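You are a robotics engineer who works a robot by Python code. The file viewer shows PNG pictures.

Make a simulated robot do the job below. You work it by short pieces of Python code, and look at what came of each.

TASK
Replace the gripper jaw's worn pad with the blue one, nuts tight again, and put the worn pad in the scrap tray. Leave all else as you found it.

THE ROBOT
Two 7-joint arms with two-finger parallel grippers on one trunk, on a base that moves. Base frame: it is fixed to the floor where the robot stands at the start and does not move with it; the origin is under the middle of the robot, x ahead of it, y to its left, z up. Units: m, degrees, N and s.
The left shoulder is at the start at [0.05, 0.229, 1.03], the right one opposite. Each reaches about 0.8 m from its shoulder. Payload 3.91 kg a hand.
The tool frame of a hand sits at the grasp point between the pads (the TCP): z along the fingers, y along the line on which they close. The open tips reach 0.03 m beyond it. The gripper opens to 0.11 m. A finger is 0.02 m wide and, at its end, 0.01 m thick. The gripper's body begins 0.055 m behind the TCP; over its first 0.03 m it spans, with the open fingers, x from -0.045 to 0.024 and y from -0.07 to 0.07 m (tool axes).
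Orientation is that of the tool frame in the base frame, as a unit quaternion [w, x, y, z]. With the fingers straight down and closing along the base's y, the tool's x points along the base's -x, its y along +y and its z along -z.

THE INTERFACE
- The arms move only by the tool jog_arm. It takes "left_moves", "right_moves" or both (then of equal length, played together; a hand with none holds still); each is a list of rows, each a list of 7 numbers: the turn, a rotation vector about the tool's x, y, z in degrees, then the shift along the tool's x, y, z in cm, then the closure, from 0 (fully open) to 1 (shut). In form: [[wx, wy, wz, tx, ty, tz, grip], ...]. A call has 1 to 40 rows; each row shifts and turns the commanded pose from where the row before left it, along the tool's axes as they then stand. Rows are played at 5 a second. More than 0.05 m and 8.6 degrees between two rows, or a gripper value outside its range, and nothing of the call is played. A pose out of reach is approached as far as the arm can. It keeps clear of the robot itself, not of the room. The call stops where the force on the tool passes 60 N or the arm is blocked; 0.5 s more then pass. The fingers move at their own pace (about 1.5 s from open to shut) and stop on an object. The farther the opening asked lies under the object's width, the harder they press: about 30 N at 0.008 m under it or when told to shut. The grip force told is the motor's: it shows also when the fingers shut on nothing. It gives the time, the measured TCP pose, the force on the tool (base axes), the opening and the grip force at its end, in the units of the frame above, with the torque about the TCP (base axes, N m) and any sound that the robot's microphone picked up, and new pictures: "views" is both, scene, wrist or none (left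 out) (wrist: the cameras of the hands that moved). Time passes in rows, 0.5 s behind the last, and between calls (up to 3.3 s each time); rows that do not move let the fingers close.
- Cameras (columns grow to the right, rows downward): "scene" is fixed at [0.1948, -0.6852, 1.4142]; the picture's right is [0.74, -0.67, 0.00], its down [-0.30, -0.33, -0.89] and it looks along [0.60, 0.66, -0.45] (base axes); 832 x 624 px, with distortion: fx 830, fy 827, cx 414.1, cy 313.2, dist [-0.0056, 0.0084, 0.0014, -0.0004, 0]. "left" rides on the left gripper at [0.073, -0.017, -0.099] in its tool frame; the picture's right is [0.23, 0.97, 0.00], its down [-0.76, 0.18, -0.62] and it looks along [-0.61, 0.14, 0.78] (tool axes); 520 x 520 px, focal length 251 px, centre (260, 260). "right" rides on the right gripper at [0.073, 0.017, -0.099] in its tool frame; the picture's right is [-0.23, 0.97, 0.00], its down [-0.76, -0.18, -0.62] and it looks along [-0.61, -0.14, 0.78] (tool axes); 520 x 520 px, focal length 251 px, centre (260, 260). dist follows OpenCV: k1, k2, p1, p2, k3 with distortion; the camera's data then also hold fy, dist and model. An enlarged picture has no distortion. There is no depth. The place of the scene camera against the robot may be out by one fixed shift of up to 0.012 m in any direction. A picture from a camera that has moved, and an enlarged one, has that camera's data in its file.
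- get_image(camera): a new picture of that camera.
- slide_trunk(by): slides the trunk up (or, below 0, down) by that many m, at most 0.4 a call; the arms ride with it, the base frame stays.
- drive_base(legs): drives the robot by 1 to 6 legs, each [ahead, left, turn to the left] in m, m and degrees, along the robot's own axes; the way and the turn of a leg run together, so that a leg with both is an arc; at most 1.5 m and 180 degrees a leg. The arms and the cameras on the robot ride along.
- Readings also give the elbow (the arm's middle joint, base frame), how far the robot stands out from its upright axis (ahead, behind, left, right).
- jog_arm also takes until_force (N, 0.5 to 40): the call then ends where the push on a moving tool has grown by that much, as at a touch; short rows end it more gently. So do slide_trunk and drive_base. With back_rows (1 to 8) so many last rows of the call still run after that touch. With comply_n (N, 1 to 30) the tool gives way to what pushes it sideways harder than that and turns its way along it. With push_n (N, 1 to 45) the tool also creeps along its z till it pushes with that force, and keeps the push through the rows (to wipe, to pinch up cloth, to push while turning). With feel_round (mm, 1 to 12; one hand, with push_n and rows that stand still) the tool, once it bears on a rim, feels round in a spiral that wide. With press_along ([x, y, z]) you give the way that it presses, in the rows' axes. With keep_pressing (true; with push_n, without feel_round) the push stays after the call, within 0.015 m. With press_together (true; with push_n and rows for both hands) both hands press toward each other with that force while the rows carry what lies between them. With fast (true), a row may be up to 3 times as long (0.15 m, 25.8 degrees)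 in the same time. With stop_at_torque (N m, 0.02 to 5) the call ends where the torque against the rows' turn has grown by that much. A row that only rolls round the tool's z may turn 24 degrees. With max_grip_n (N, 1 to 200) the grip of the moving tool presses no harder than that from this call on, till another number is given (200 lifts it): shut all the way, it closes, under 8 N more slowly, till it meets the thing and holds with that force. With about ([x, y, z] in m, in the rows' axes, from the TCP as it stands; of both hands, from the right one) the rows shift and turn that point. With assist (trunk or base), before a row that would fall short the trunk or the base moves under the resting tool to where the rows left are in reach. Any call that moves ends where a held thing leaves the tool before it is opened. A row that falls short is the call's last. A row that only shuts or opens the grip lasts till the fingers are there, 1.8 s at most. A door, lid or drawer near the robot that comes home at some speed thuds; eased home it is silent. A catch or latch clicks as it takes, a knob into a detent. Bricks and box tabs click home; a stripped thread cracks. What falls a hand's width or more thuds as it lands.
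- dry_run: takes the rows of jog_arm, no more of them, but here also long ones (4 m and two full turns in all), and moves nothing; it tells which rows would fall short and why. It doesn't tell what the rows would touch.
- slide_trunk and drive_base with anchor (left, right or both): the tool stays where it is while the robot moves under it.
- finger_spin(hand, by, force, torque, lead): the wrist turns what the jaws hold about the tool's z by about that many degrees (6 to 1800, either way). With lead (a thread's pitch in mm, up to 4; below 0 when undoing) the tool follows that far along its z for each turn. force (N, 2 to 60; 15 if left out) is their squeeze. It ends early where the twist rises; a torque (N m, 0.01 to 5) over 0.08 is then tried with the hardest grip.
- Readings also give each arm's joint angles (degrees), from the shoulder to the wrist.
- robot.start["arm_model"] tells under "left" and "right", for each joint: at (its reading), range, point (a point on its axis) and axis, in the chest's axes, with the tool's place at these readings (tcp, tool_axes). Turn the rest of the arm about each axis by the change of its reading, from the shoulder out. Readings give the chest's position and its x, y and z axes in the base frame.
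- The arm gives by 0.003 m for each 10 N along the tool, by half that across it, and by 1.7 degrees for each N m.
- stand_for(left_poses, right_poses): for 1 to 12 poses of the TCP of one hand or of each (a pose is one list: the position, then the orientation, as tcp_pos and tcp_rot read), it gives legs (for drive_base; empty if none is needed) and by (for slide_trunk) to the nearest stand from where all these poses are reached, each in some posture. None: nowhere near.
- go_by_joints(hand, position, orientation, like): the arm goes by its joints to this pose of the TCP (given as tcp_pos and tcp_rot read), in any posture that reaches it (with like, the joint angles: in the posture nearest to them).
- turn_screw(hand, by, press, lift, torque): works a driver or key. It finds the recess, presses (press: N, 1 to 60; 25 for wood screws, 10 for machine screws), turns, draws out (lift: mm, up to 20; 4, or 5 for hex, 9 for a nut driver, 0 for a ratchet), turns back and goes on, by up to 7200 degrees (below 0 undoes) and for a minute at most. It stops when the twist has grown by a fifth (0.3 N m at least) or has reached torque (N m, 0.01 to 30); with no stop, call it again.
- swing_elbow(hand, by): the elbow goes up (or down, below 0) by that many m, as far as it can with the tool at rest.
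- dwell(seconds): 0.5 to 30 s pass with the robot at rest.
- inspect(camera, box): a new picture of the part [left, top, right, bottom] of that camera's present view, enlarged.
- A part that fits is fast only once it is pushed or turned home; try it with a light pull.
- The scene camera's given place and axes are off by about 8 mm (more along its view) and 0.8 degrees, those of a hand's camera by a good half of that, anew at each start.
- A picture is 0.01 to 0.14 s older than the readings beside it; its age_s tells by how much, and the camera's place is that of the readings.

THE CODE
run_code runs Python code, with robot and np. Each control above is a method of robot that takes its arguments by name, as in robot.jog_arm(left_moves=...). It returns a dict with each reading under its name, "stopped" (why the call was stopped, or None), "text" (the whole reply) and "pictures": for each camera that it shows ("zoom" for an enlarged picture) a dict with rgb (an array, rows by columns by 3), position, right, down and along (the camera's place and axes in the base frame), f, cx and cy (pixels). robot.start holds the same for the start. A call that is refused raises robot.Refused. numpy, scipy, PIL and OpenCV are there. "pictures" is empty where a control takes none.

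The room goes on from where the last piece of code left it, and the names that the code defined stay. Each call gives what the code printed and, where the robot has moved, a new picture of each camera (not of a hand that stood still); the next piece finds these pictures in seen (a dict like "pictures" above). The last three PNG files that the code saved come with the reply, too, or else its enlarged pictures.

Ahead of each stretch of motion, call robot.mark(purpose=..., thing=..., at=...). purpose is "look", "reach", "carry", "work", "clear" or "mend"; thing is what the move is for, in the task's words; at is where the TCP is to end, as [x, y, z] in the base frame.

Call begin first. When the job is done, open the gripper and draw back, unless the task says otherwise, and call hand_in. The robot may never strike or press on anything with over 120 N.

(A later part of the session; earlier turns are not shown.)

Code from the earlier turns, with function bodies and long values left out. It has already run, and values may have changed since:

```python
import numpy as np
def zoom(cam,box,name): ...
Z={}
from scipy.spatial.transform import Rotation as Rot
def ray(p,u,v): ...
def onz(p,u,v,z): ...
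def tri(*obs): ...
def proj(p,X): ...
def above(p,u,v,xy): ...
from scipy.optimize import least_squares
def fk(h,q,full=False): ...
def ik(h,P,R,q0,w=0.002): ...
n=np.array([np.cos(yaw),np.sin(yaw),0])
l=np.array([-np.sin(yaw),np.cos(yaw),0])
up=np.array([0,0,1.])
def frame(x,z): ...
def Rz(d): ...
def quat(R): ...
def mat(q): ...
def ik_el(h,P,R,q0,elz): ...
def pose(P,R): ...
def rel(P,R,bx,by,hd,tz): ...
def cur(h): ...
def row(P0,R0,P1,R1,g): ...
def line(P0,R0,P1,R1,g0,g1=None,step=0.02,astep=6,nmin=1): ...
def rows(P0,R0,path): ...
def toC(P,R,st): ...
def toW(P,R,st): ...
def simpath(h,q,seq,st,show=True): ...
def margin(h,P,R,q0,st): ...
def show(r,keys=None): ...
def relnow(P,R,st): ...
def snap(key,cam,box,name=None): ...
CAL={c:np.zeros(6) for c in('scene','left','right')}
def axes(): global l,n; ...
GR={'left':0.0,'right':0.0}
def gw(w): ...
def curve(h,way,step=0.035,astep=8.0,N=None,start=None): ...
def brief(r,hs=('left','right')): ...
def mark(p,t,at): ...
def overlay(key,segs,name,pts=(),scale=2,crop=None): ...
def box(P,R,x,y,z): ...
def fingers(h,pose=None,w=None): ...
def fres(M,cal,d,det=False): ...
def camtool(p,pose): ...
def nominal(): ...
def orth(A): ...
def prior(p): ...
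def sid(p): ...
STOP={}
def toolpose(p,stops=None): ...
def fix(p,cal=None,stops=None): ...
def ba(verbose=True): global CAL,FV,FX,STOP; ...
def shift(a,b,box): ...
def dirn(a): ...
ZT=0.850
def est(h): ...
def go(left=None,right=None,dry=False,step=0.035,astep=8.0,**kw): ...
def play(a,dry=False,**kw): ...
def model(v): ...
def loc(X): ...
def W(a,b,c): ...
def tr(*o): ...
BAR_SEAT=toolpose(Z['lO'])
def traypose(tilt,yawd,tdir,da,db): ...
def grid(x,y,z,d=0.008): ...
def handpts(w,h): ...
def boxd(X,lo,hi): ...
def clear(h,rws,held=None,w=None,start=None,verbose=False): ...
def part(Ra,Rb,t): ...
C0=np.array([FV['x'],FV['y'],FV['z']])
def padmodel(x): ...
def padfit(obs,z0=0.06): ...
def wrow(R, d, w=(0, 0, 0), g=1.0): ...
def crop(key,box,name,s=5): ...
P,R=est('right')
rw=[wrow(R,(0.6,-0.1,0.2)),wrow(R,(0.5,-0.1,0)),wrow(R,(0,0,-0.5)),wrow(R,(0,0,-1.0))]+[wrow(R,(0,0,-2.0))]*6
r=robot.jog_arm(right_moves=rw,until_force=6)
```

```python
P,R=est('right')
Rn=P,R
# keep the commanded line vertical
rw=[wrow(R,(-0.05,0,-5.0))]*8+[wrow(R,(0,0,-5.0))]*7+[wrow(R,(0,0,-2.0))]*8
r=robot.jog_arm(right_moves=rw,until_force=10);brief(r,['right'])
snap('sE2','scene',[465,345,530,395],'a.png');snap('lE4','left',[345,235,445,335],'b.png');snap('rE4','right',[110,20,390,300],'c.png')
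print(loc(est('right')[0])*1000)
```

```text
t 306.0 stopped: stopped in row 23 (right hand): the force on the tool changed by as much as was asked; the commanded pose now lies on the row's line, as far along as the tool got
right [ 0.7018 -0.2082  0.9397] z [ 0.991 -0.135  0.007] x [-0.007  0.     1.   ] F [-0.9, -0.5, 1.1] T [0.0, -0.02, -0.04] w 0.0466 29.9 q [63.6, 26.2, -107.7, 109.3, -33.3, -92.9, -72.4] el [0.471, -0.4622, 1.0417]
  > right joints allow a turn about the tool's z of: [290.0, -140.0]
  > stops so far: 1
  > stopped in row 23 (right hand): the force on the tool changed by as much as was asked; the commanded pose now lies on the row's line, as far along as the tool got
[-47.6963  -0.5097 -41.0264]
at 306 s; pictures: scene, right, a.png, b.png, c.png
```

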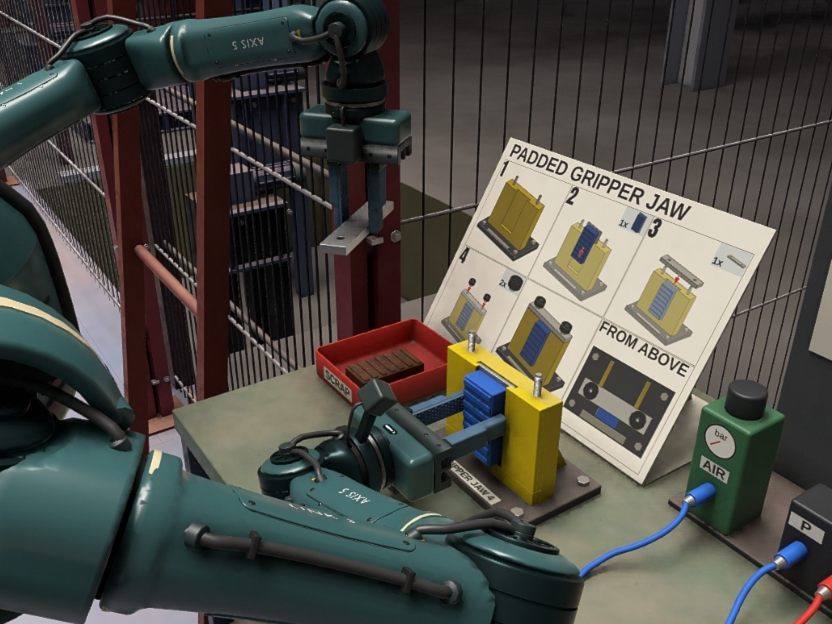

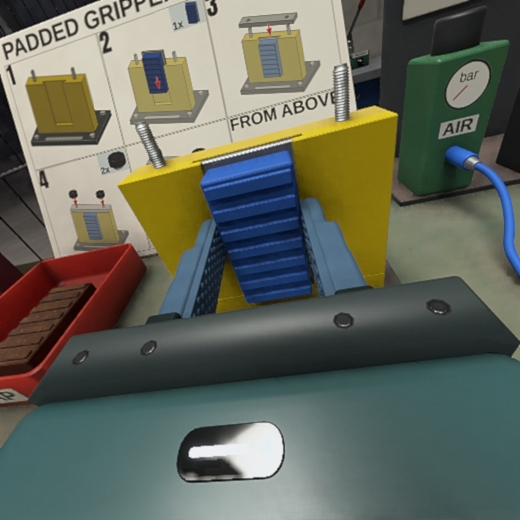

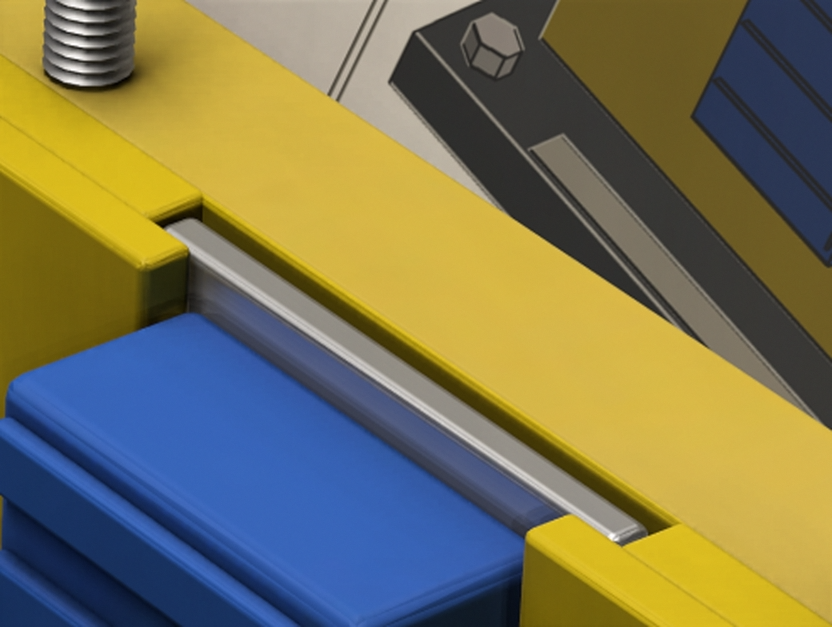

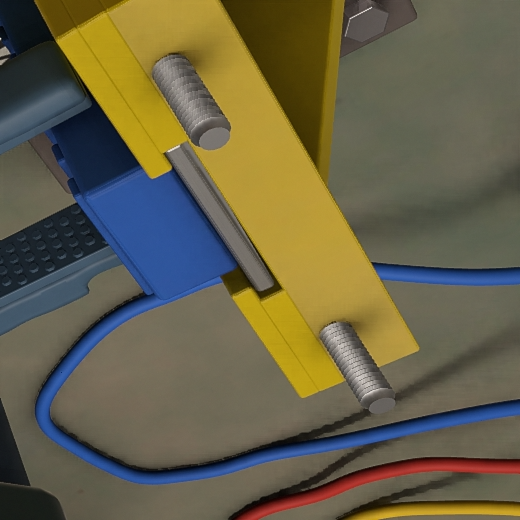

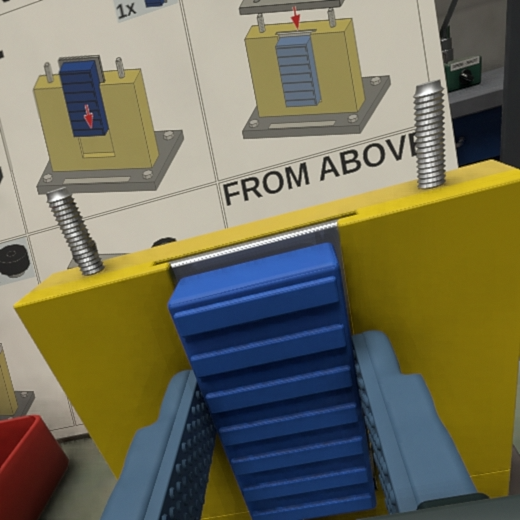

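```python
Sr=est('right');Sl=est('left')
GR['right']=gw(0.062)
RB=frame(l,-up);BH=np.r_[BAR_SEAT[0][:2],BAR_SEAT[0][2]+0.030]
rr=[[0,0,0,0,0,0,gw(0.062)]]*3+curve('right',[(Sr[0]-0.035*n,Sr[1],gw(0.062))],start=Sr,N=4)
lr=curve('left',[(W(-0.005,0.07,0.10),frame(dirn(68),-up),1.0),(BH+[0,0,0.008],RB,1.0)],start=Sl,step=0.03)
lr+=[[0,0,0,0,0,t_,1.0] for t_ in(0.35,0.25,0.2,0)]
rr+=[[0,0,0,0,0,0,gw(0.062)]]*(len(lr)-len(rr))
BARPTS=grid((-.075,.075),(-.015,.015),(.021,.032),.005)
print(clear('left',lr,BARPTS,0.03))
mark('carry','keeper bar',BAR_SEAT[0])
r=play(dict(left_moves=lr,right_moves=rr))
if r:
    snap('lF','left',[170,90,390,310],'a.png');snap('rF','right',[110,20,390,300],'b.png');snap('sF2','scene',[440,300,570,420],'c.png')
    print(est('left')[0],BH)
```

```text
{'body': (0.03, 12), 'studs': (0.005, 12), 'tray': (0.151, 11), 'table': (0.16, 12), 'air': (0.089, 12), 'card': (0.142, 12)}
t 308.7 stopped: None
left [ 0.7477 -0.216   1.0412] z [ 0.002  0.001 -1.   ] x [0.145 0.989 0.002] F [0.0, -0.1, -3.9] T [-0.01, -0.01, 0.0] w 0.0293 30.3 q [98.4, -10.2, -93.4, 42.3, -80.8, 92.9, 141.4] el [0.5777, 0.0318, 1.2129]
right [ 0.6652 -0.2028  0.938 ] z [ 0.991 -0.134  0.001] x [-0.002 -0.007  1.   ] F [0.1, 0.5, 0.3] T [-0.01, -0.03, 0.01] w 0.0615 0.1 q [61.4, 26.7, -108.9, 114.9, -35.8, -98.1, -74.3] el [0.4651, -0.4622, 1.0275]
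  > left joints allow a turn about the tool's z of: [310.0, -30.0]
  > right joints allow a turn about the tool's z of: [280.0, -140.0]
  > stops so far: 1
[ 0.7473 -0.2154  1.0412] [ 0.7487 -0.2159  1.0418]
at 309 s; pictures: scene, right, left, a.png, b.png, c.png
```

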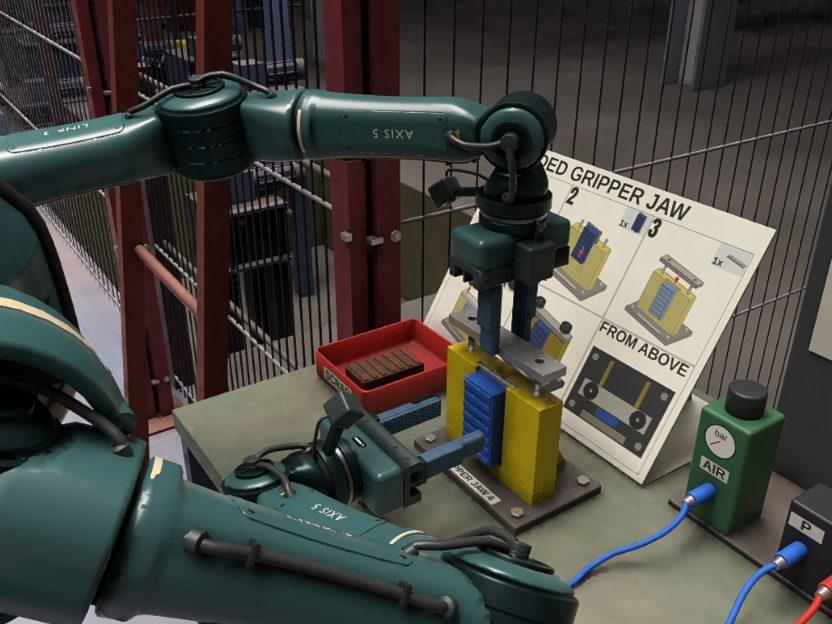

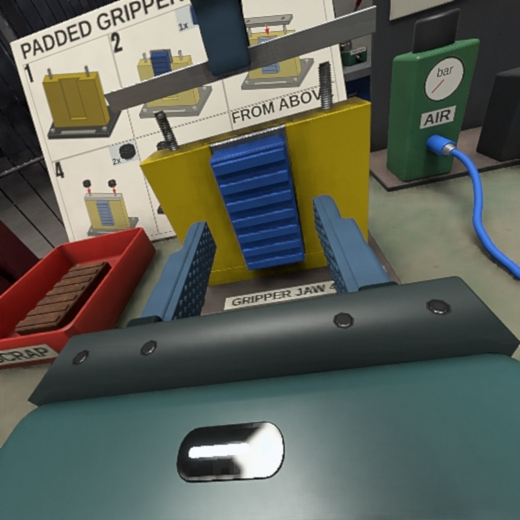

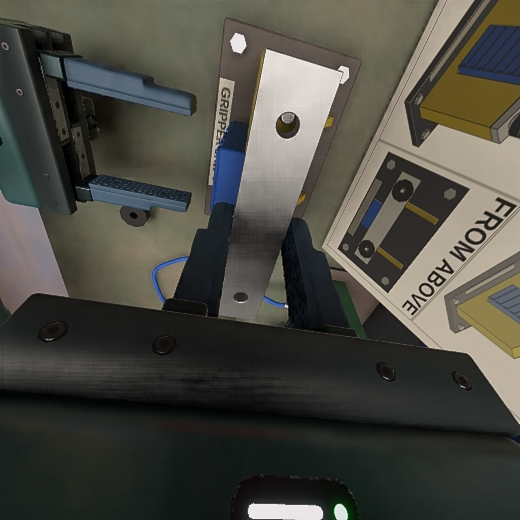

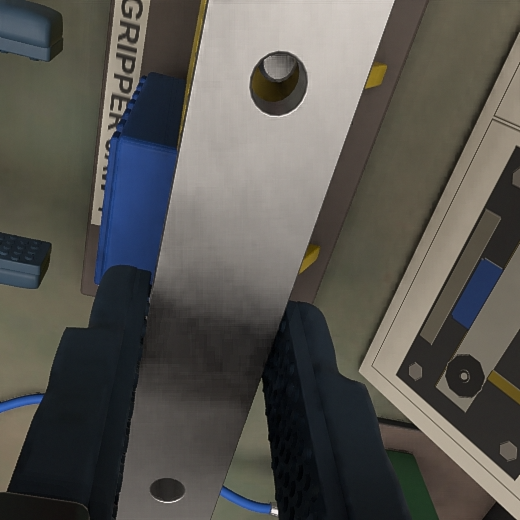

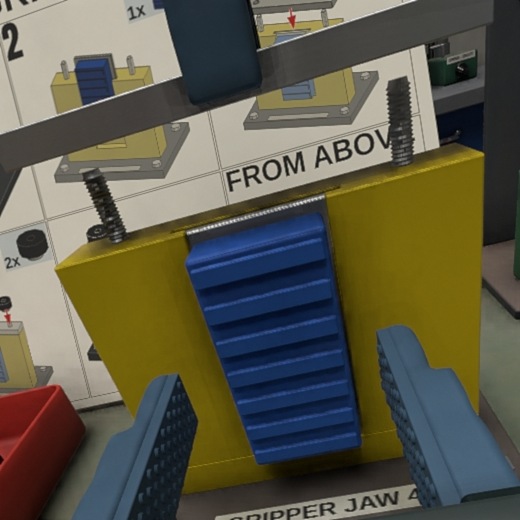

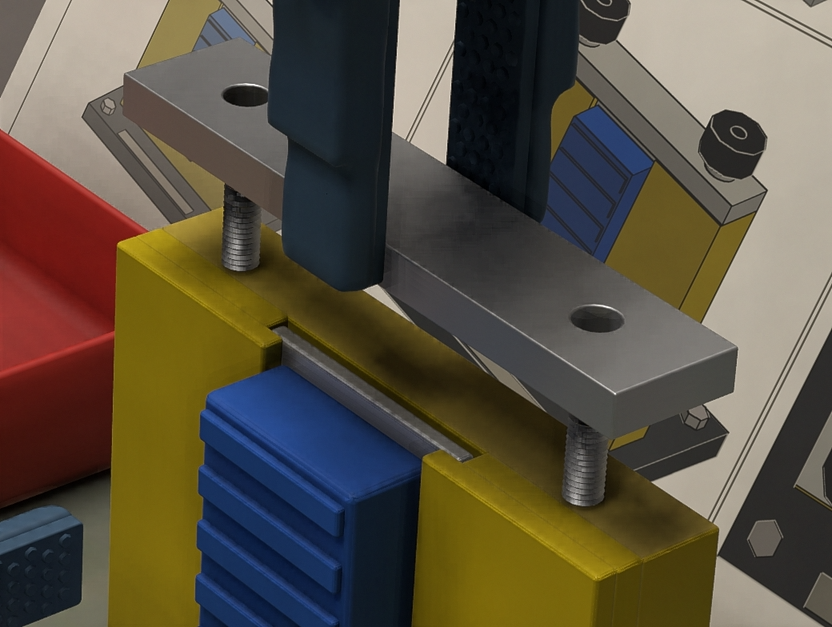

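```python
snap('lF2','left',[250,90,330,170],'a.png')
zb=C0[2]+FV['bar']+0.0296
for nm,uv in dict(L=(245,95),R=(597,318)).items():
    print('scene',nm,[((loc(onz(fix(Z['sF2']),*uv,zb+d))-loc(FX['stud'+nm]))*1000).round(1)[:2] for d in(-.0005,0,.0005)])
p=fix(Z['lF'])
hL=onz(p,279,83,zb);hR=onz(p,167,490,zb);sL=onz(p,278,67,FX['studL'][2])
print('left cam',(loc(hL)-loc(sL))*1000,(loc(hL)-loc(FX['studL']))*1000,(loc(hR)-loc(FX['studR']))*1000,np.linalg.norm(hL-hR))
print(shift('lO','lF',(235,130,330,200)))
print(tri((fix(Z['sF2']),245,95),(p,279,83)),tri((fix(Z['sF2']),597,318),(p,167,490)),zb)
```

```text
scene L [array([0.5, 0.9]), array([-0.1,  0.2]), array([-0.7, -0.6])]
scene R [array([0.4, 0.4]), array([-0.2, -0.3]), array([-0.8, -0.9])]
left cam [-1.2501 -0.2452 15.5056] [-1.3809 -0.1895 15.5056] [-2.1432 -0.3262 15.5056] 0.10633430094685266
(array([ 0.  , -0.25]), 0.9580256342887878)
(array([ 0.7554, -0.1618,  1.0205]), [0.0004, 0.0004]) (array([ 0.7401, -0.2672,  1.0203]), [0.0008, 0.0008]) 1.020087131176858
at 309 s; pictures: a.png
```

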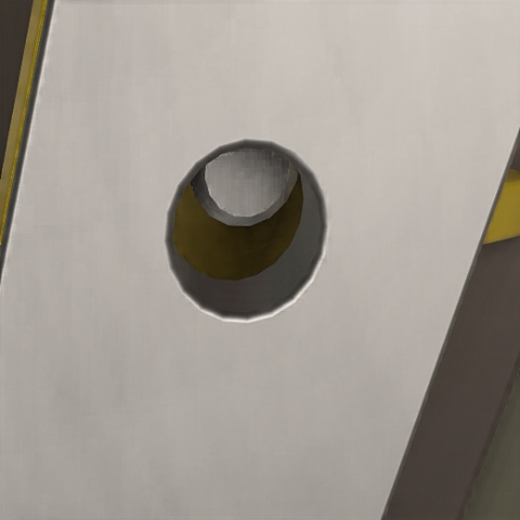

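```python
P,R=est('left')
mark('carry','keeper bar',BAR_SEAT[0])
rw=[wrow(R,(1.0,0.3,-1.5),(0,0,0.2)),wrow(R,(0,0,-2.0))]+[wrow(R,(0,0,-2.5))]*2+[wrow(R,(0,0,-4.0))]*4+[wrow(R,(0,0,-1.5))]*7
r=robot.jog_arm(left_moves=rw,until_force=6);brief(r,['left'])
snap('lG','left',[170,90,390,310],'a.png');snap('rG2','right',[110,20,390,300],'b.png');snap('sG2','scene',[440,310,570,420],'c.png')
print(est('left')[0],BAR_SEAT[0])
```

```text
t 312.3 stopped: stopped in row 15 (left hand): the force on the tool changed by as much as was asked; the commanded pose now lies on the row's line, as far along as the tool got
left [ 0.7481 -0.2162  1.0116] z [-0.004  0.002 -1.   ] x [0.142 0.99  0.001] F [-0.7, -0.4, -1.8] T [-0.09, 0.03, 0.0] w 0.0293 30.0 q [95.5, -9.9, -94.8, 43.0, -82.0, 90.2, 141.7] el [0.58, 0.0315, 1.199]
  > left joints allow a turn about the tool's z of: [310.0, -30.0]
  > stops so far: 1
  > stopped in row 15 (left hand): the force on the tool changed by as much as was asked; the commanded pose now lies on the row's line, as far along as the tool got
[ 0.7482 -0.216   1.0115] [ 0.7487 -0.2159  1.0118]
at 312 s; pictures: scene, left, a.png, b.png, c.png
```

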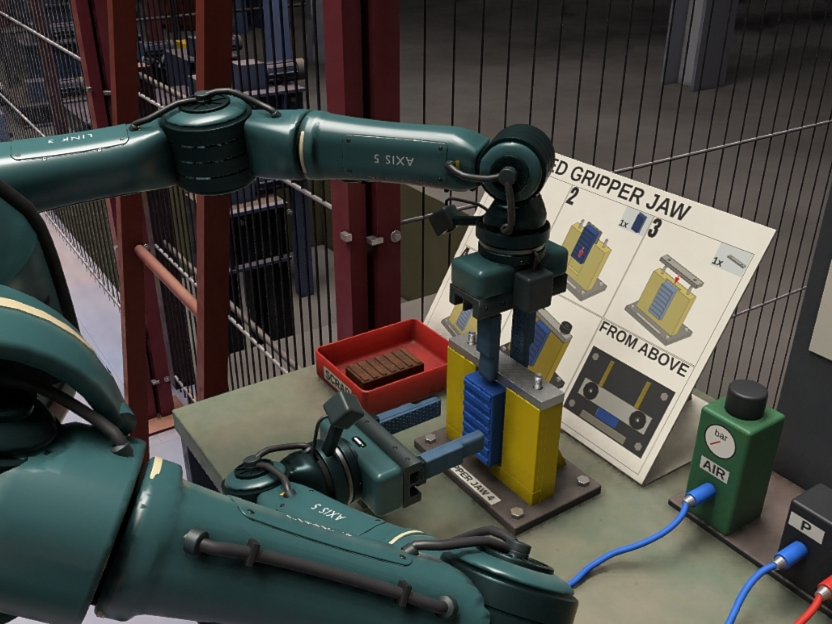

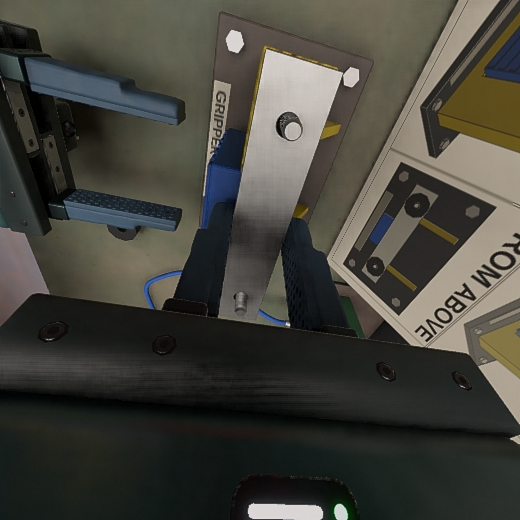

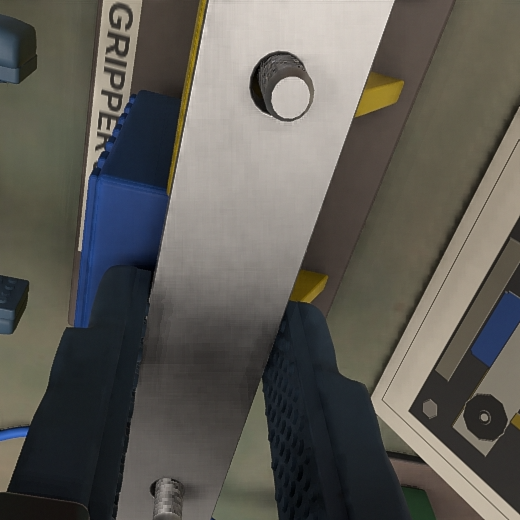

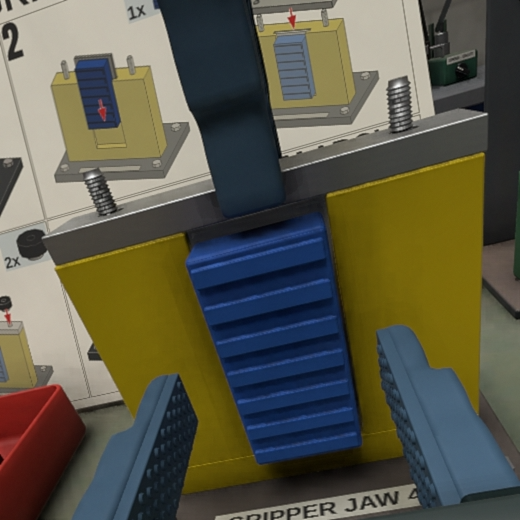

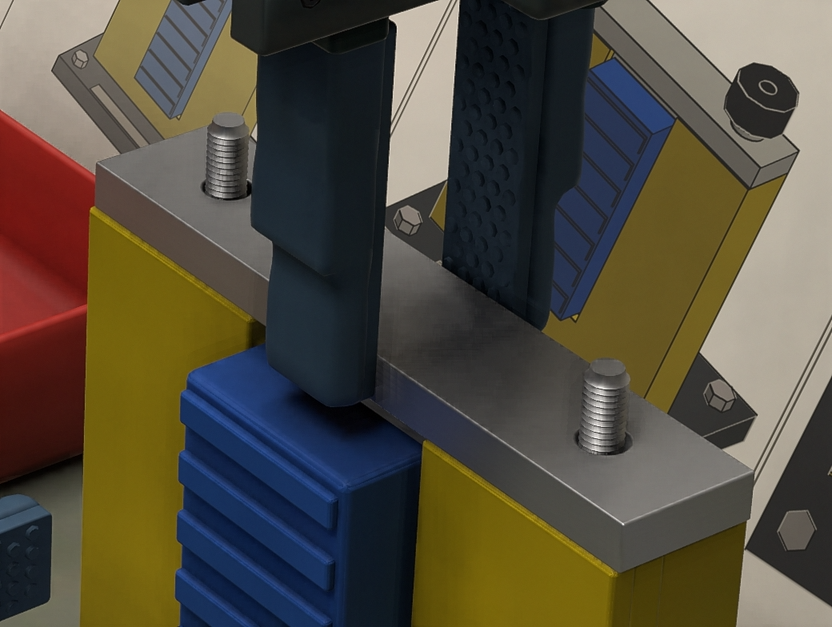

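```python
Sr=est('right');Sl=est('left')
pL=fix(Z['lT']);print('nuts by left cam',onz(pL,69,52,ZT+0.0193),onz(pL,91,407,ZT+0.0193))
TL=np.array([0.655,-0.0655,0.8837]);TR=np.array([0.6053,-0.2997,0.883])
GR['left']=gw(0.048)
RPL=frame(dirn(63),-up);RPR=frame(dirn(-50),-up)
lr=[[0,0,0,0,0,0,gw(0.048)]]*3+curve('left',[(Sl[0]+[0,0,0.032],Sl[1],gw(0.048)),(np.array([0.69,-0.11,1.045]),frame(dirn(70),-up),gw(0.05)),(TL+[0.002,-0.002,0.075],RPL,gw(0.05)),(TL+[0,0,0.03],RPL,gw(0.05))],start=Sl,step=0.035)
rr=curve('right',[(np.array([0.63,-0.245,0.945]),part(Sr[1],RPR,0.5),gw(0.056)),(TR+[0,0,0.03],RPR,gw(0.05))],start=Sr)
N=max(len(lr),len(rr));lr+=[[0,0,0,0,0,0,gw(0.05)]]*(N-len(lr));rr+=[[0,0,0,0,0,0,gw(0.05)]]*(N-len(rr))
print(N,clear('left',lr[4:] and lr),clear('right',rr))
mark('reach','nuts',TL)
r=play(dict(left_moves=lr,right_moves=rr))
if r:
    snap('lH2','left',[195,150,325,280],'a.png');snap('rH2','right',[195,150,325,280],'b.png')
```

```text
nuts by left cam [ 0.6564 -0.0642  0.8693] [ 0.6068 -0.2988  0.8693]
14 {'body': (0.008, 0), 'studs': (0.013, 5), 'tray': (0.034, 12), 'table': (0.034, 13), 'air': (0.106, 2), 'card': (0.119, 0)} {'body': (0.041, 0), 'studs': (0.061, 0), 'tray': (0.123, 0), 'table': (0.033, 13), 'air': (0.138, 13), 'card': (0.175, 0)}
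t 315.4 stopped: None
left [ 0.6557 -0.0641  0.913 ] z [ 0.005 -0.004 -1.   ] x [ 0.45   0.893 -0.001] F [-0.1, -1.2, 0.4] T [-0.02, 0.0, -0.04] w 0.0501 0.0 q [88.4, 25.9, -100.5, 99.8, -93.6, 79.1, 144.9] el [0.5926, 0.223, 1.1599]
right [ 0.6047 -0.2988  0.9135] z [ 0.004 -0.002 -1.   ] x [ 0.641 -0.768  0.004] F [0.2, 0.4, 0.7] T [-0.01, 0.02, 0.0] w 0.0511 0.0 q [56.4, 41.2, -61.7, 111.6, 68.2, -102.9, -75.3] el [0.4181, -0.5256, 1.0443]
  > left joints allow a turn about the tool's z of: [310.0, -30.0]
  > right joints allow a turn about the tool's z of: [250.0, -100.0]
  > stops so far: 1
at 315 s; pictures: scene, right, left, a.png, b.png
```

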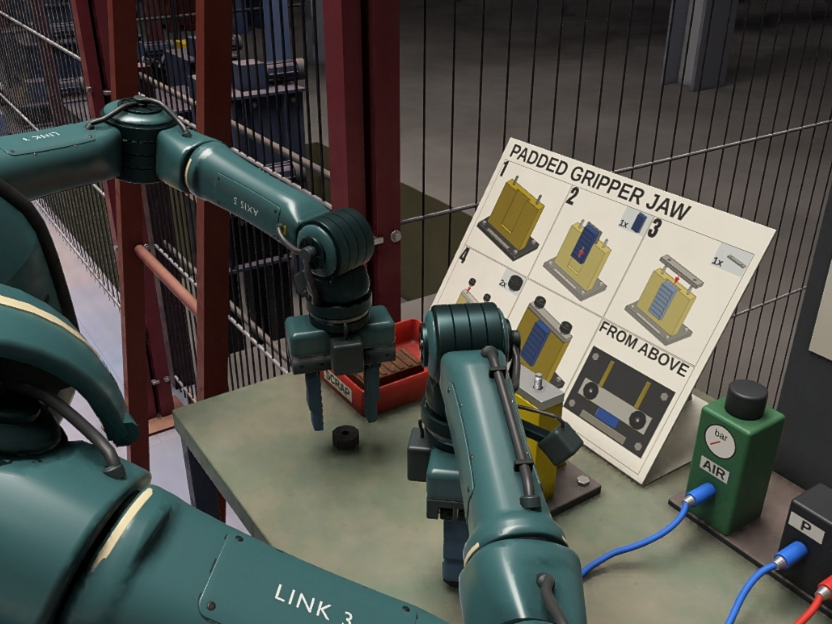

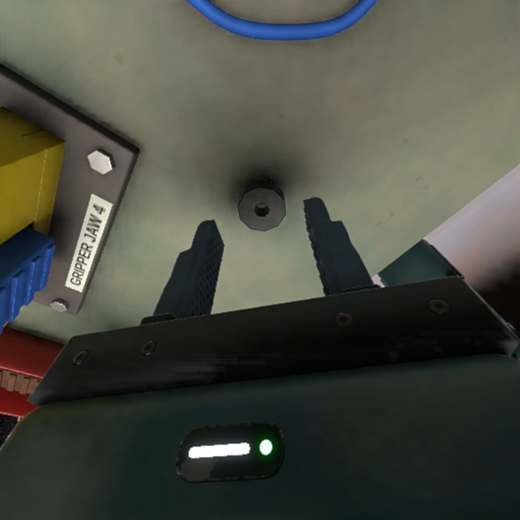

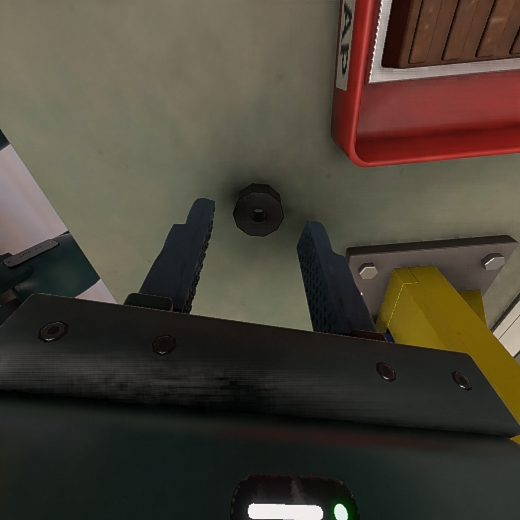

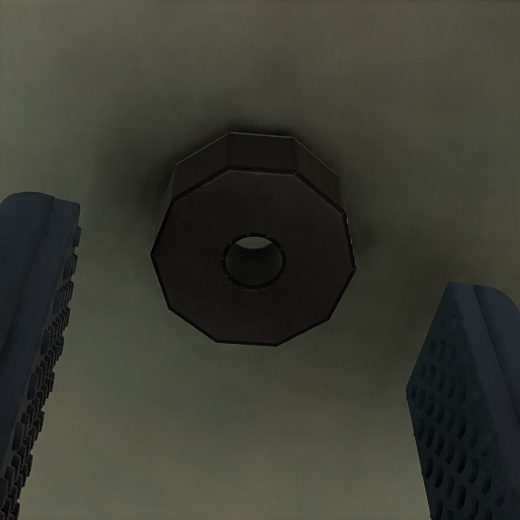

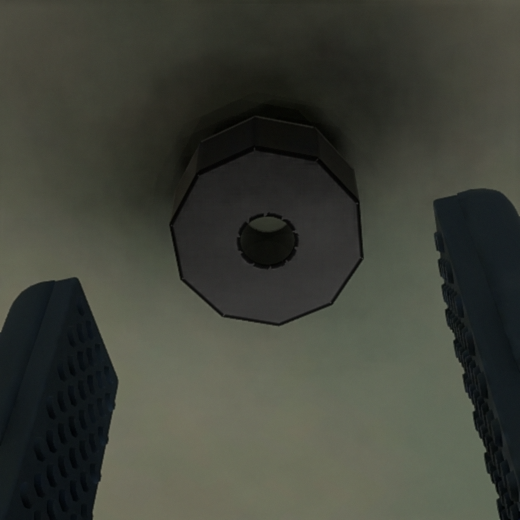

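```python
def nutfit(key,V,rad=0.01585):
    p=fix(Z[key]);P,R=toolpose(Z[key]);V=np.array(V,float)
    best=None
    for sg in(1,-1):
      for a0 in np.arange(0,360,36.):
        def f(x):
            a=np.radians(x[3]+sg*36*np.arange(len(V)))
            X=np.c_[x[0]+rad*np.cos(a),x[1]+rad*np.sin(a),np.full(len(V),x[2])]
            return (np.array([proj(p,P+R@q) for q in X])-V).ravel()
        s=least_squares(f,[0,0,0.03,a0],x_scale=[.001,.001,.001,1])
        if best is None or s.cost<best.cost-1e-6:best=s
    x=best.x;print(key,'in tool mm',(x[:3]*1000).round(1),'vertex angle',round(x[3]%36,1),'rms',round(np.sqrt(2*best.cost/len(V)),2),'world',P+R@x[:3]);return x
xl=nutfit('lH2',[(230,168),(296,172),(344,212),(356,268),(331,321),(277,346),(218,343),(168,310),(151,256),(172,201)])
xr=nutfit('rH2',[(255,149),(318,159),(358,202),(363,258),(332,304),(280,324),(223,316),(181,279),(170,225),(197,173)])
x0=nutfit('lK',[(213,250),(286,246),(342,279),(361,332),(343,382),(293,412),(231,415),(177,389),(152,340),(163,287)])
x1=nutfit('rM',[(252,243),(316,253),(358,293),(361,345),(330,387),(276,406),(219,398),(177,365),(168,315),(195,268)])
```

```text
lH2 in tool mm [-0.8  0.3 42.6] vertex angle 9.2 rms 1.2 world [ 0.656  -0.0653  0.8708]
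rH2 in tool mm [ 1.5  0.6 43.9] vertex angle 5.8 rms 0.76 world [ 0.6055 -0.3007  0.8694]
lK in tool mm [ 0.9  0.  14. ] vertex angle 1.7 rms 1.39 world [ 0.6558 -0.0657  0.8697]
rM in tool mm [-0.1 -0.  14.3] vertex angle 6.0 rms 1.21 world [ 0.6065 -0.3008  0.8705]
at 315 s; pictures: none, as the robot has not moved
```

```python
RPL=frame(dirn(54),-up);RPR=frame(dirn(-55.8),-up)
TL=np.array([0.6558,-0.0654,0.8838]);TR=np.array([0.6056,-0.3006,0.8835])
a={}
for h,T_,R_ in(('left',TL,RPL),('right',TR,RPR)):
    P,R=est(h)
    path=[(T_+[0,0,0.021],part(R,R_,0.5),gw(0.046)),(T_+[0,0,0.011],R_,gw(0.042)),(T_+[0,0,0.005],R_,gw(0.042)),(T_+[0,0,0.0015],R_,gw(0.042)),(T_,R_,gw(0.042)),(T_,R_,gw(0.042)),(T_,R_,1.0)]
    a[h+'_moves']=rows(P,R,path)
mark('reach','nuts',TL)
r=play(a)
snap('lI2','left',[185,160,335,275],'a.png');snap('rI2','right',[185,160,335,275],'b.png')
```

```text
t 317.2 stopped: None
left [ 0.6547 -0.0649  0.8835] z [-0.005  0.006 -1.   ] x [0.591 0.806 0.002] F [0.3, -0.5, 0.1] T [0.0, 0.03, 0.0] w 0.0306 30.0 q [85.5, 24.7, -102.4, 97.8, -96.0, 76.8, 135.2] el [0.5938, 0.2179, 1.1428]
right [ 0.6061 -0.3001  0.8847] z [-0.005  0.003 -1.   ] x [ 0.566 -0.824 -0.005] F [0.0, -0.3, 0.4] T [-0.02, -0.02, 0.01] w 0.0308 30.1 q [53.2, 41.3, -62.7, 109.6, 65.2, -99.6, -71.9] el [0.4128, -0.5253, 1.0359]
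  > left joints allow a turn about the tool's z of: [300.0, -40.0]
  > right joints allow a turn about the tool's z of: [250.0, -100.0]
  > stops so far: 1
at 317 s; pictures: scene, right, left, a.png, b.png
```

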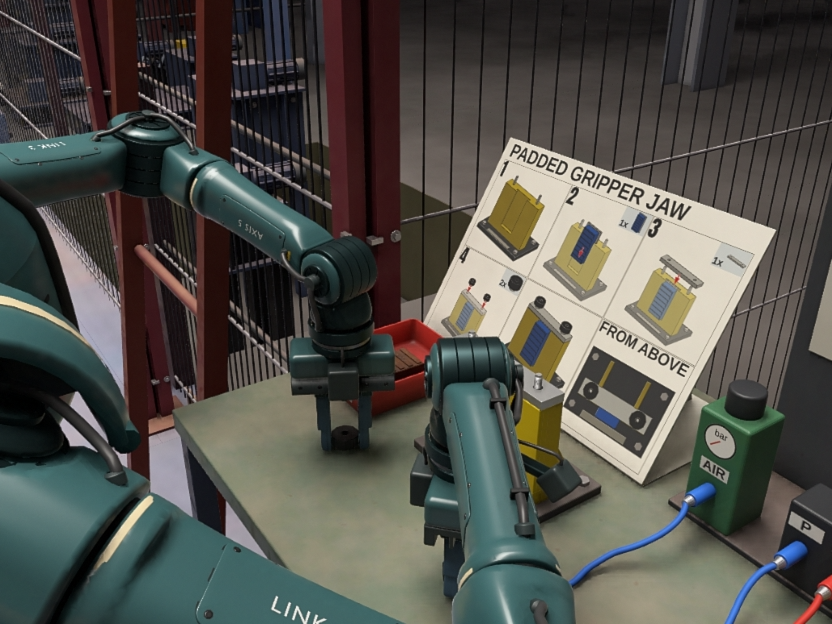

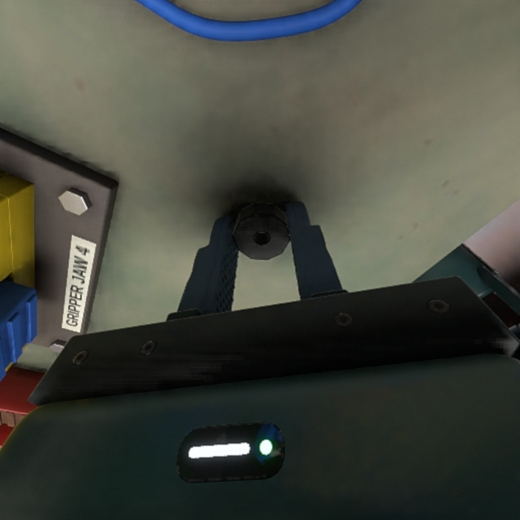

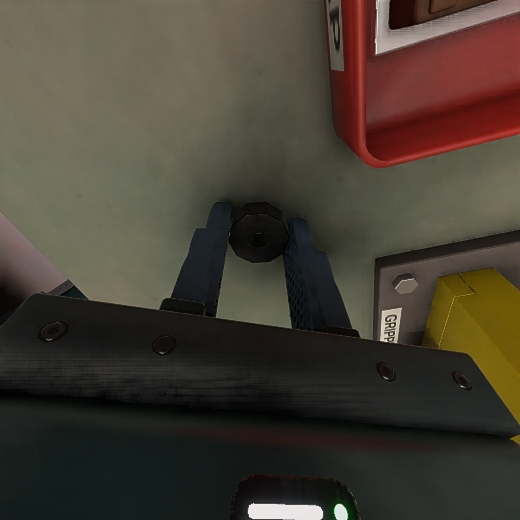

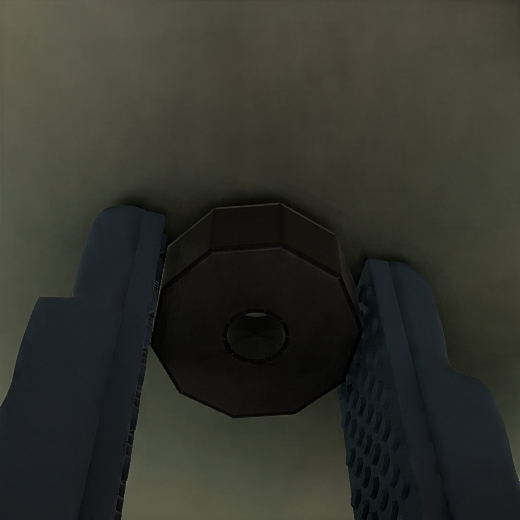

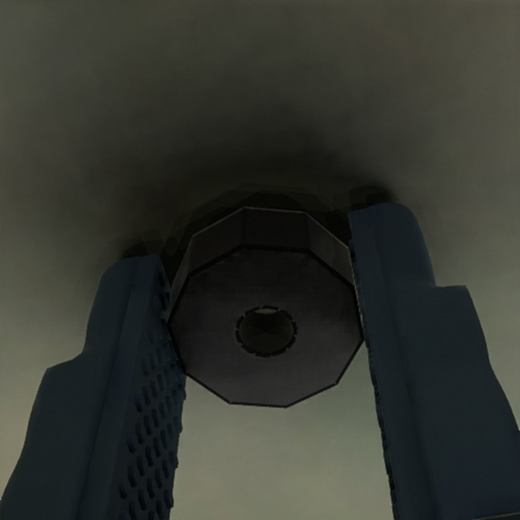

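```python
GR['left']=GR['right']=1.0
xl=nutfit('lI2',[(211,249),(283,246),(340,277),(362,330),(345,381),(296,413),(234,417),(180,393),(151,343),(161,289)])
xr=nutfit('rI2',[(244,246),(308,250),(355,287),(363,339),(338,384),(286,406),(229,403),(184,372),(168,324),(189,275)])
Sr=est('right');Sl=est('left')
RSR=frame(dirn(-10),-up);HR=np.r_[FX['studR'][:2],FX['studR'][2]+0.0193+xr[2]+0.005]-RSR@np.array([xr[0],xr[1],0])
NUTPTS=grid((-.016,.016),(-.016,.016),(.014,.034),.004)
rr=curve('right',[(Sr[0]+[0.002,0,0.05],Sr[1],1.0),(np.array([0.655,-0.29,1.045]),frame(dirn(-35),-up),1.0),(HR+[0,0,0.010],RSR,1.0)],start=Sr,step=0.03)
rr+=[[0,0,0,0,0,t_,1.0] for t_ in(0.45,0.35,0.2,0)]
WL=np.array([0.70,-0.06,1.085]);RWL=frame(dirn(30),-up)
lr=curve('left',[(Sl[0]+[0,0,0.06],Sl[1],1.0),(WL,RWL,1.0)],start=Sl,step=0.03)
lr+=[[0,0,0,0,0,0,1.0]]*(len(rr)-len(lr))
print(len(rr),clear('right',rr,NUTPTS,0.031),clear('left',lr,NUTPTS,0.031))
mark('carry','right nut',HR-[0,0,0.014])
r=play(dict(left_moves=lr,right_moves=rr))
if r:
    snap('rJ2','right',[40,60,340,320],'a.png');snap('lJ2','left',[350,240,460,350],'b.png')
    print(est('right')[0],HR)
```

```text
lI2 in tool mm [ 1.4 -0.1 13. ] vertex angle 0.1 rms 1.18 world [ 0.6551 -0.0636  0.8703]
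rI2 in tool mm [-0.3  0.1 14.2] vertex angle 0.5 rms 0.86 world [ 0.6055 -0.3003  0.87  ]
14 {'body': (0.029, 12), 'studs': (0.004, 12), 'tray': (0.206, 0), 'table': (0.018, 0), 'air': (0.09, 13), 'card': (0.135, 12)} {'body': (0.046, 0), 'studs': (0.064, 1), 'tray': (0.034, 0), 'table': (0.017, 0), 'air': (0.25, 0), 'card': (0.171, 0)}
t 320.1 stopped: None
left [ 0.7012 -0.0584  1.0839] z [ 0.001 -0.004 -1.   ] x [ 0.865  0.502 -0.001] F [0.6, -0.3, -0.8] T [0.0, -0.02, -0.02] w 0.0306 29.9 q [102.9, 24.4, -89.6, 87.9, -78.4, 95.9, 101.4] el [0.5886, 0.2161, 1.238]
right [ 0.7425 -0.267   1.0431] z [ 0.006  0.001 -1.   ] x [ 0.985 -0.173  0.006] F [-0.2, 0.2, -1.3] T [-0.01, -0.02, 0.03] w 0.0308 30.2 q [89.9, 23.6, -78.4, 73.9, 86.5, -100.8, -127.1] el [0.5111, -0.45, 1.1764]
  > left joints allow a turn about the tool's z of: [270.0, -70.0]
  > right joints allow a turn about the tool's z of: [300.0, -40.0]
  > stops so far: 1
[ 0.7427 -0.2668  1.043 ] [ 0.742  -0.2666  1.043 ]
at 320 s; pictures: scene, right, left, a.png, b.png
```

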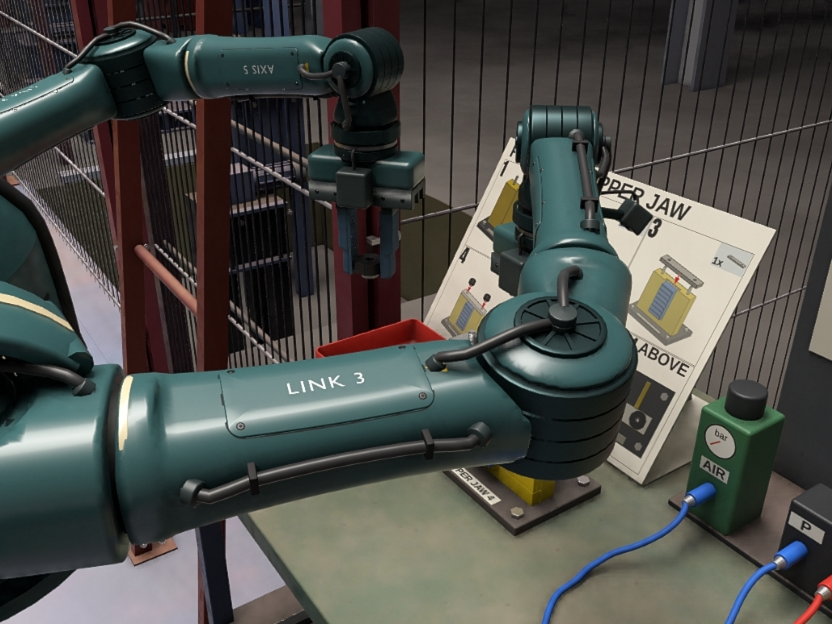

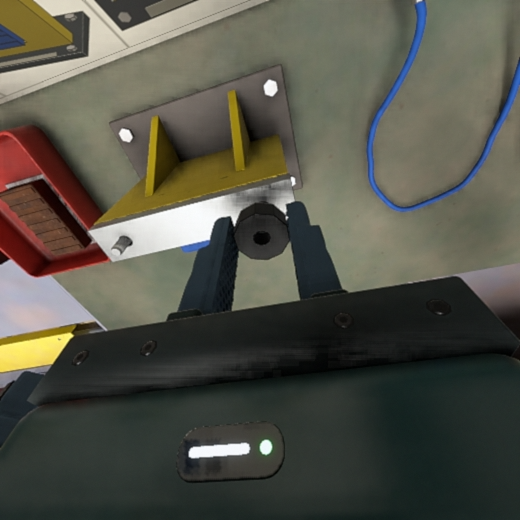

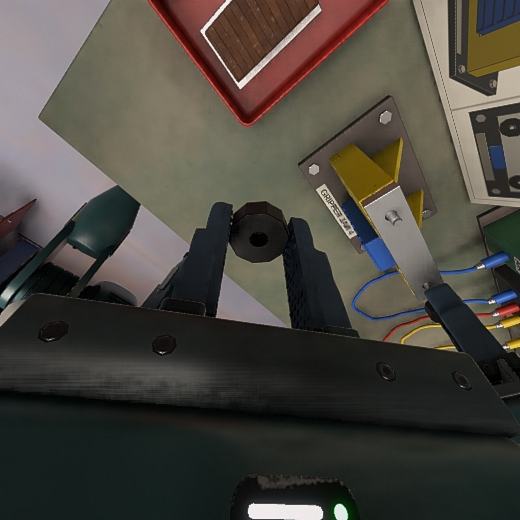

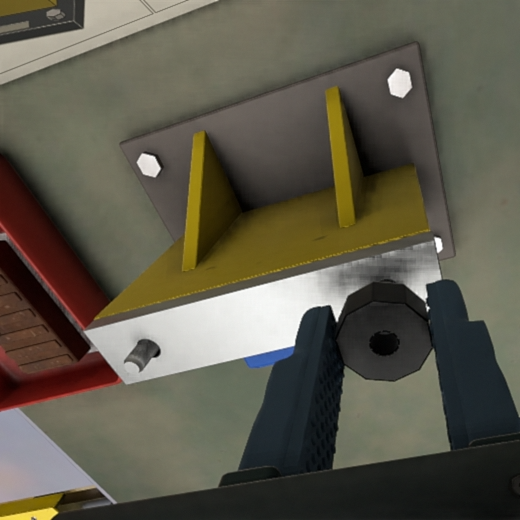

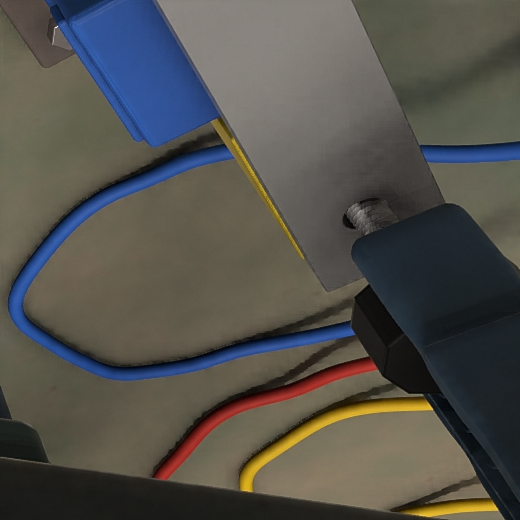

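```python
snap('rJ3','right',[205,130,335,270],'a.png');snap('rJ4','right',[75,115,215,265],'b.png')
```

```text
at 320 s; pictures: a.png, b.png
```

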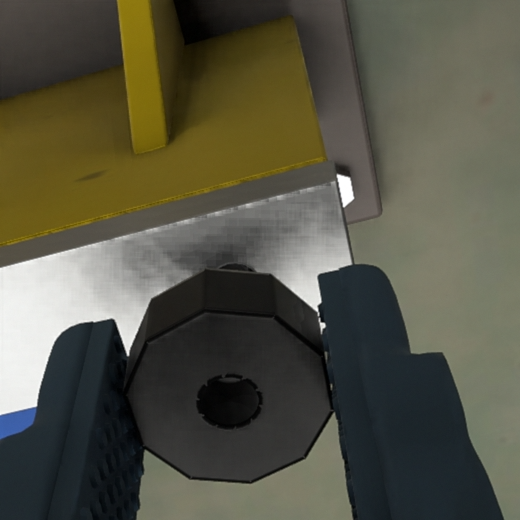

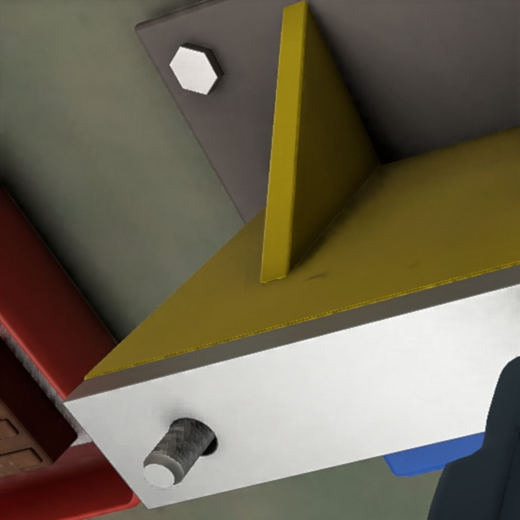

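```python
def stopfit(obs):
    k0=list(obs)[0];P0,R0=prior(Z[k0]);i=sid(Z[k0])
    def f(x,det=False):
        stops={i:(P0+x[:3],Rot.from_rotvec(x[3:]).as_matrix()@R0)};res=[];D=[]
        for k,o in obs.items():
            p=fix(Z[k],CAL,stops)
            for nm,uv in o.items():
                e=proj(p,FX[nm])-uv;res+=list(e/np.hypot(1.3,0.0003*p['f']/np.linalg.norm(FX[nm]-p['position'])));D.append((nm,e.round(1)))
        res+=list(x[:3]/0.0007)+list(x[3:]/np.radians(0.1))
        return D if det else np.array(res)
    s=least_squares(f,np.zeros(6),x_scale=0.001,loss='soft_l1');x=s.x
    STOP[i]=(P0+x[:3],Rot.from_rotvec(x[3:]).as_matrix()@R0);print('shift',x[:3]*1000,f(x,True));return STOP[i]
P,R=stopfit({'rJ3':dict(topBR=(326,160),botBR=(291,16)),'rJ4':dict(topBL=(83,380),studL=(158,475),boltBL=(194,69)),'rJ2':dict(boltBR=(399,83))})
xr2=nutfit('rJ3',[(205,311),(273,316),(324,355),(332,409),(305,457),(251,482),(191,478),(143,446),(126,394),(147,342)])
bot=P+R@np.array([xr2[0],xr2[1],xr2[2]+0.0193]);print('nut bottom vs stud top',(loc(bot)-loc(FX['studR']))*1000,R[:,2])
```

```text
shift [-0.9221 -0.2896 -0.5766] [('topBR', array([-2.2, -0.3])), ('botBR', array([ 0.6, -1.1])), ('topBL', array([ 1.3, -1.3])), ('studL', array([0.4, 1.5])), ('boltBL', array([-0.3,  1.5])), ('boltBR', array([0.5, 0.1]))]
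rJ3 in tool mm [-1.2 -0.1 15.4] vertex angle 0.2 rms 0.77 world [ 0.7407 -0.2668  1.0271]
nut bottom vs stud top [-0.8853 -0.2369  3.1936] [ 0.0051  0.0011 -1.    ]
at 320 s; pictures: none, as the robot has not moved
```

```python
mark('carry','right nut',HR-[0,0,0.013])
rw=[wrow(R,(0.6,0.15,-1.0))]+[wrow(R,(0,0,-1.5))]*11
r=robot.jog_arm(right_moves=rw,until_force=4);brief(r,['right'])
snap('rK4','right',[205,130,335,270],'a.png');snap('lK2','left',[380,250,470,340],'b.png')
print(est('right')[0])
```

```text
t 323.2 stopped: stopped in row 12 (right hand): the force on the tool changed by as much as was asked; the commanded pose now lies on the row's line, as far along as the tool got
right [ 0.7425 -0.2674  1.0298] z [ 0.004 -0.    -1.   ] x [ 0.985 -0.173  0.004] F [-2.0, -1.9, -0.2] T [-0.02, 0.02, -0.01] w 0.0308 29.9 q [88.5, 23.6, -78.7, 74.0, 85.6, -99.8, -127.2] el [0.5114, -0.4548, 1.1685]
  > right joints allow a turn about the tool's z of: [300.0, -40.0]
  > stops so far: 1
  > stopped in row 12 (right hand): the force on the tool changed by as much as was asked; the commanded pose now lies on the row's line, as far along as the tool got
[ 0.7426 -0.2676  1.0292]
at 323 s; pictures: scene, right, a.png, b.png
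```

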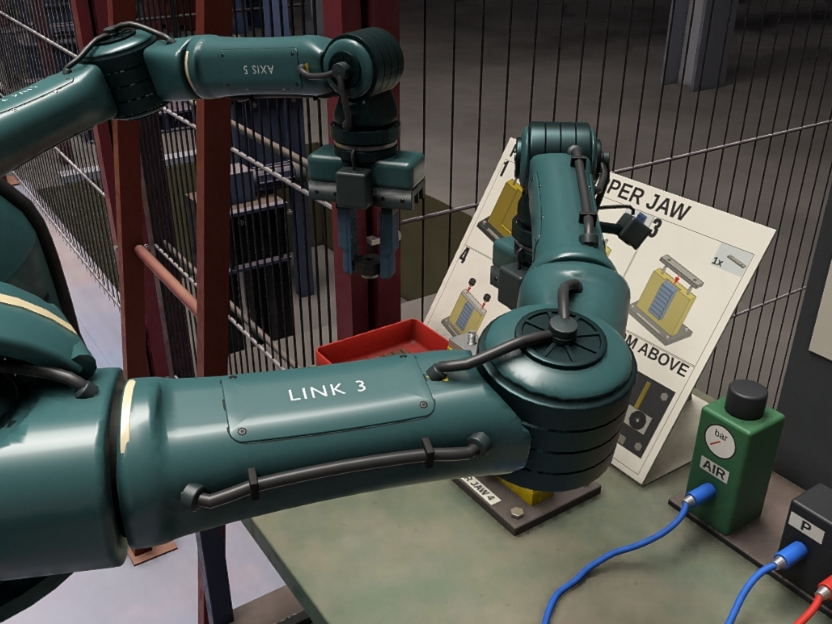

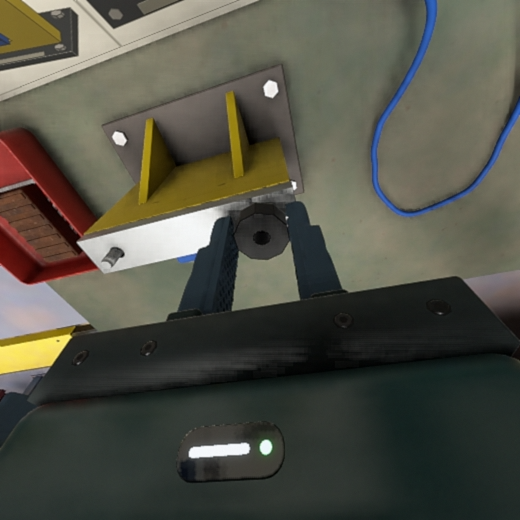

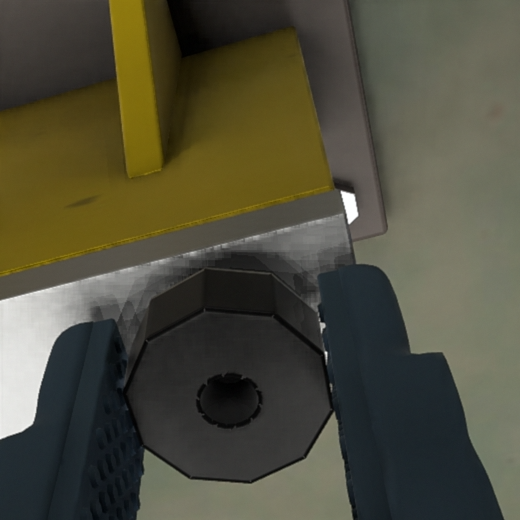

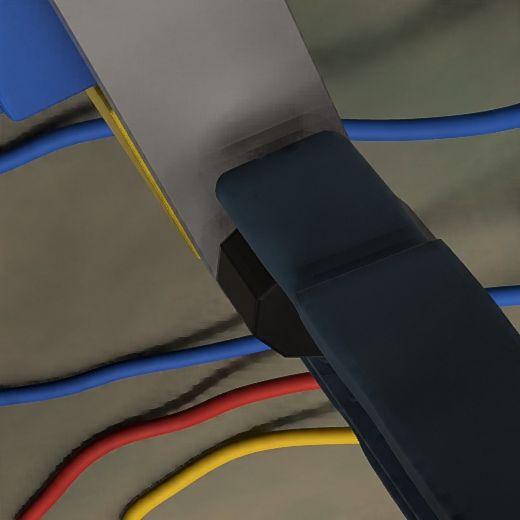

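```python
mark('work','right nut',np.r_[FX['studR'][:2],1.024])
r=robot.finger_spin(hand='right',by=1800,force=15,torque=1.0,lead=1.25);brief(r,['right'])
snap('rL2','right',[195,150,325,280],'a.png');snap('lL2','left',[380,250,470,340],'b.png')
print(est('right')[0])
```

```text
t 385.2 stopped: None
right [ 0.7402 -0.2668  1.0248] z [-0.    -0.003 -1.   ] x [ 0.348  0.938 -0.003] F [-0.1, 0.2, -0.6] T [0.01, 0.06, -0.01] w 0.0481 0.1 q [72.8, 17.1, -51.8, 74.3, 62.8, -115.3, 148.6] el [0.5124, -0.4245, 1.095]
  > stops so far: 1
  > fingers rolled: 1180.0
  > strokes: 7
[ 0.7411 -0.2673  1.0234]
at 385 s; pictures: scene, right, a.png, b.png
```

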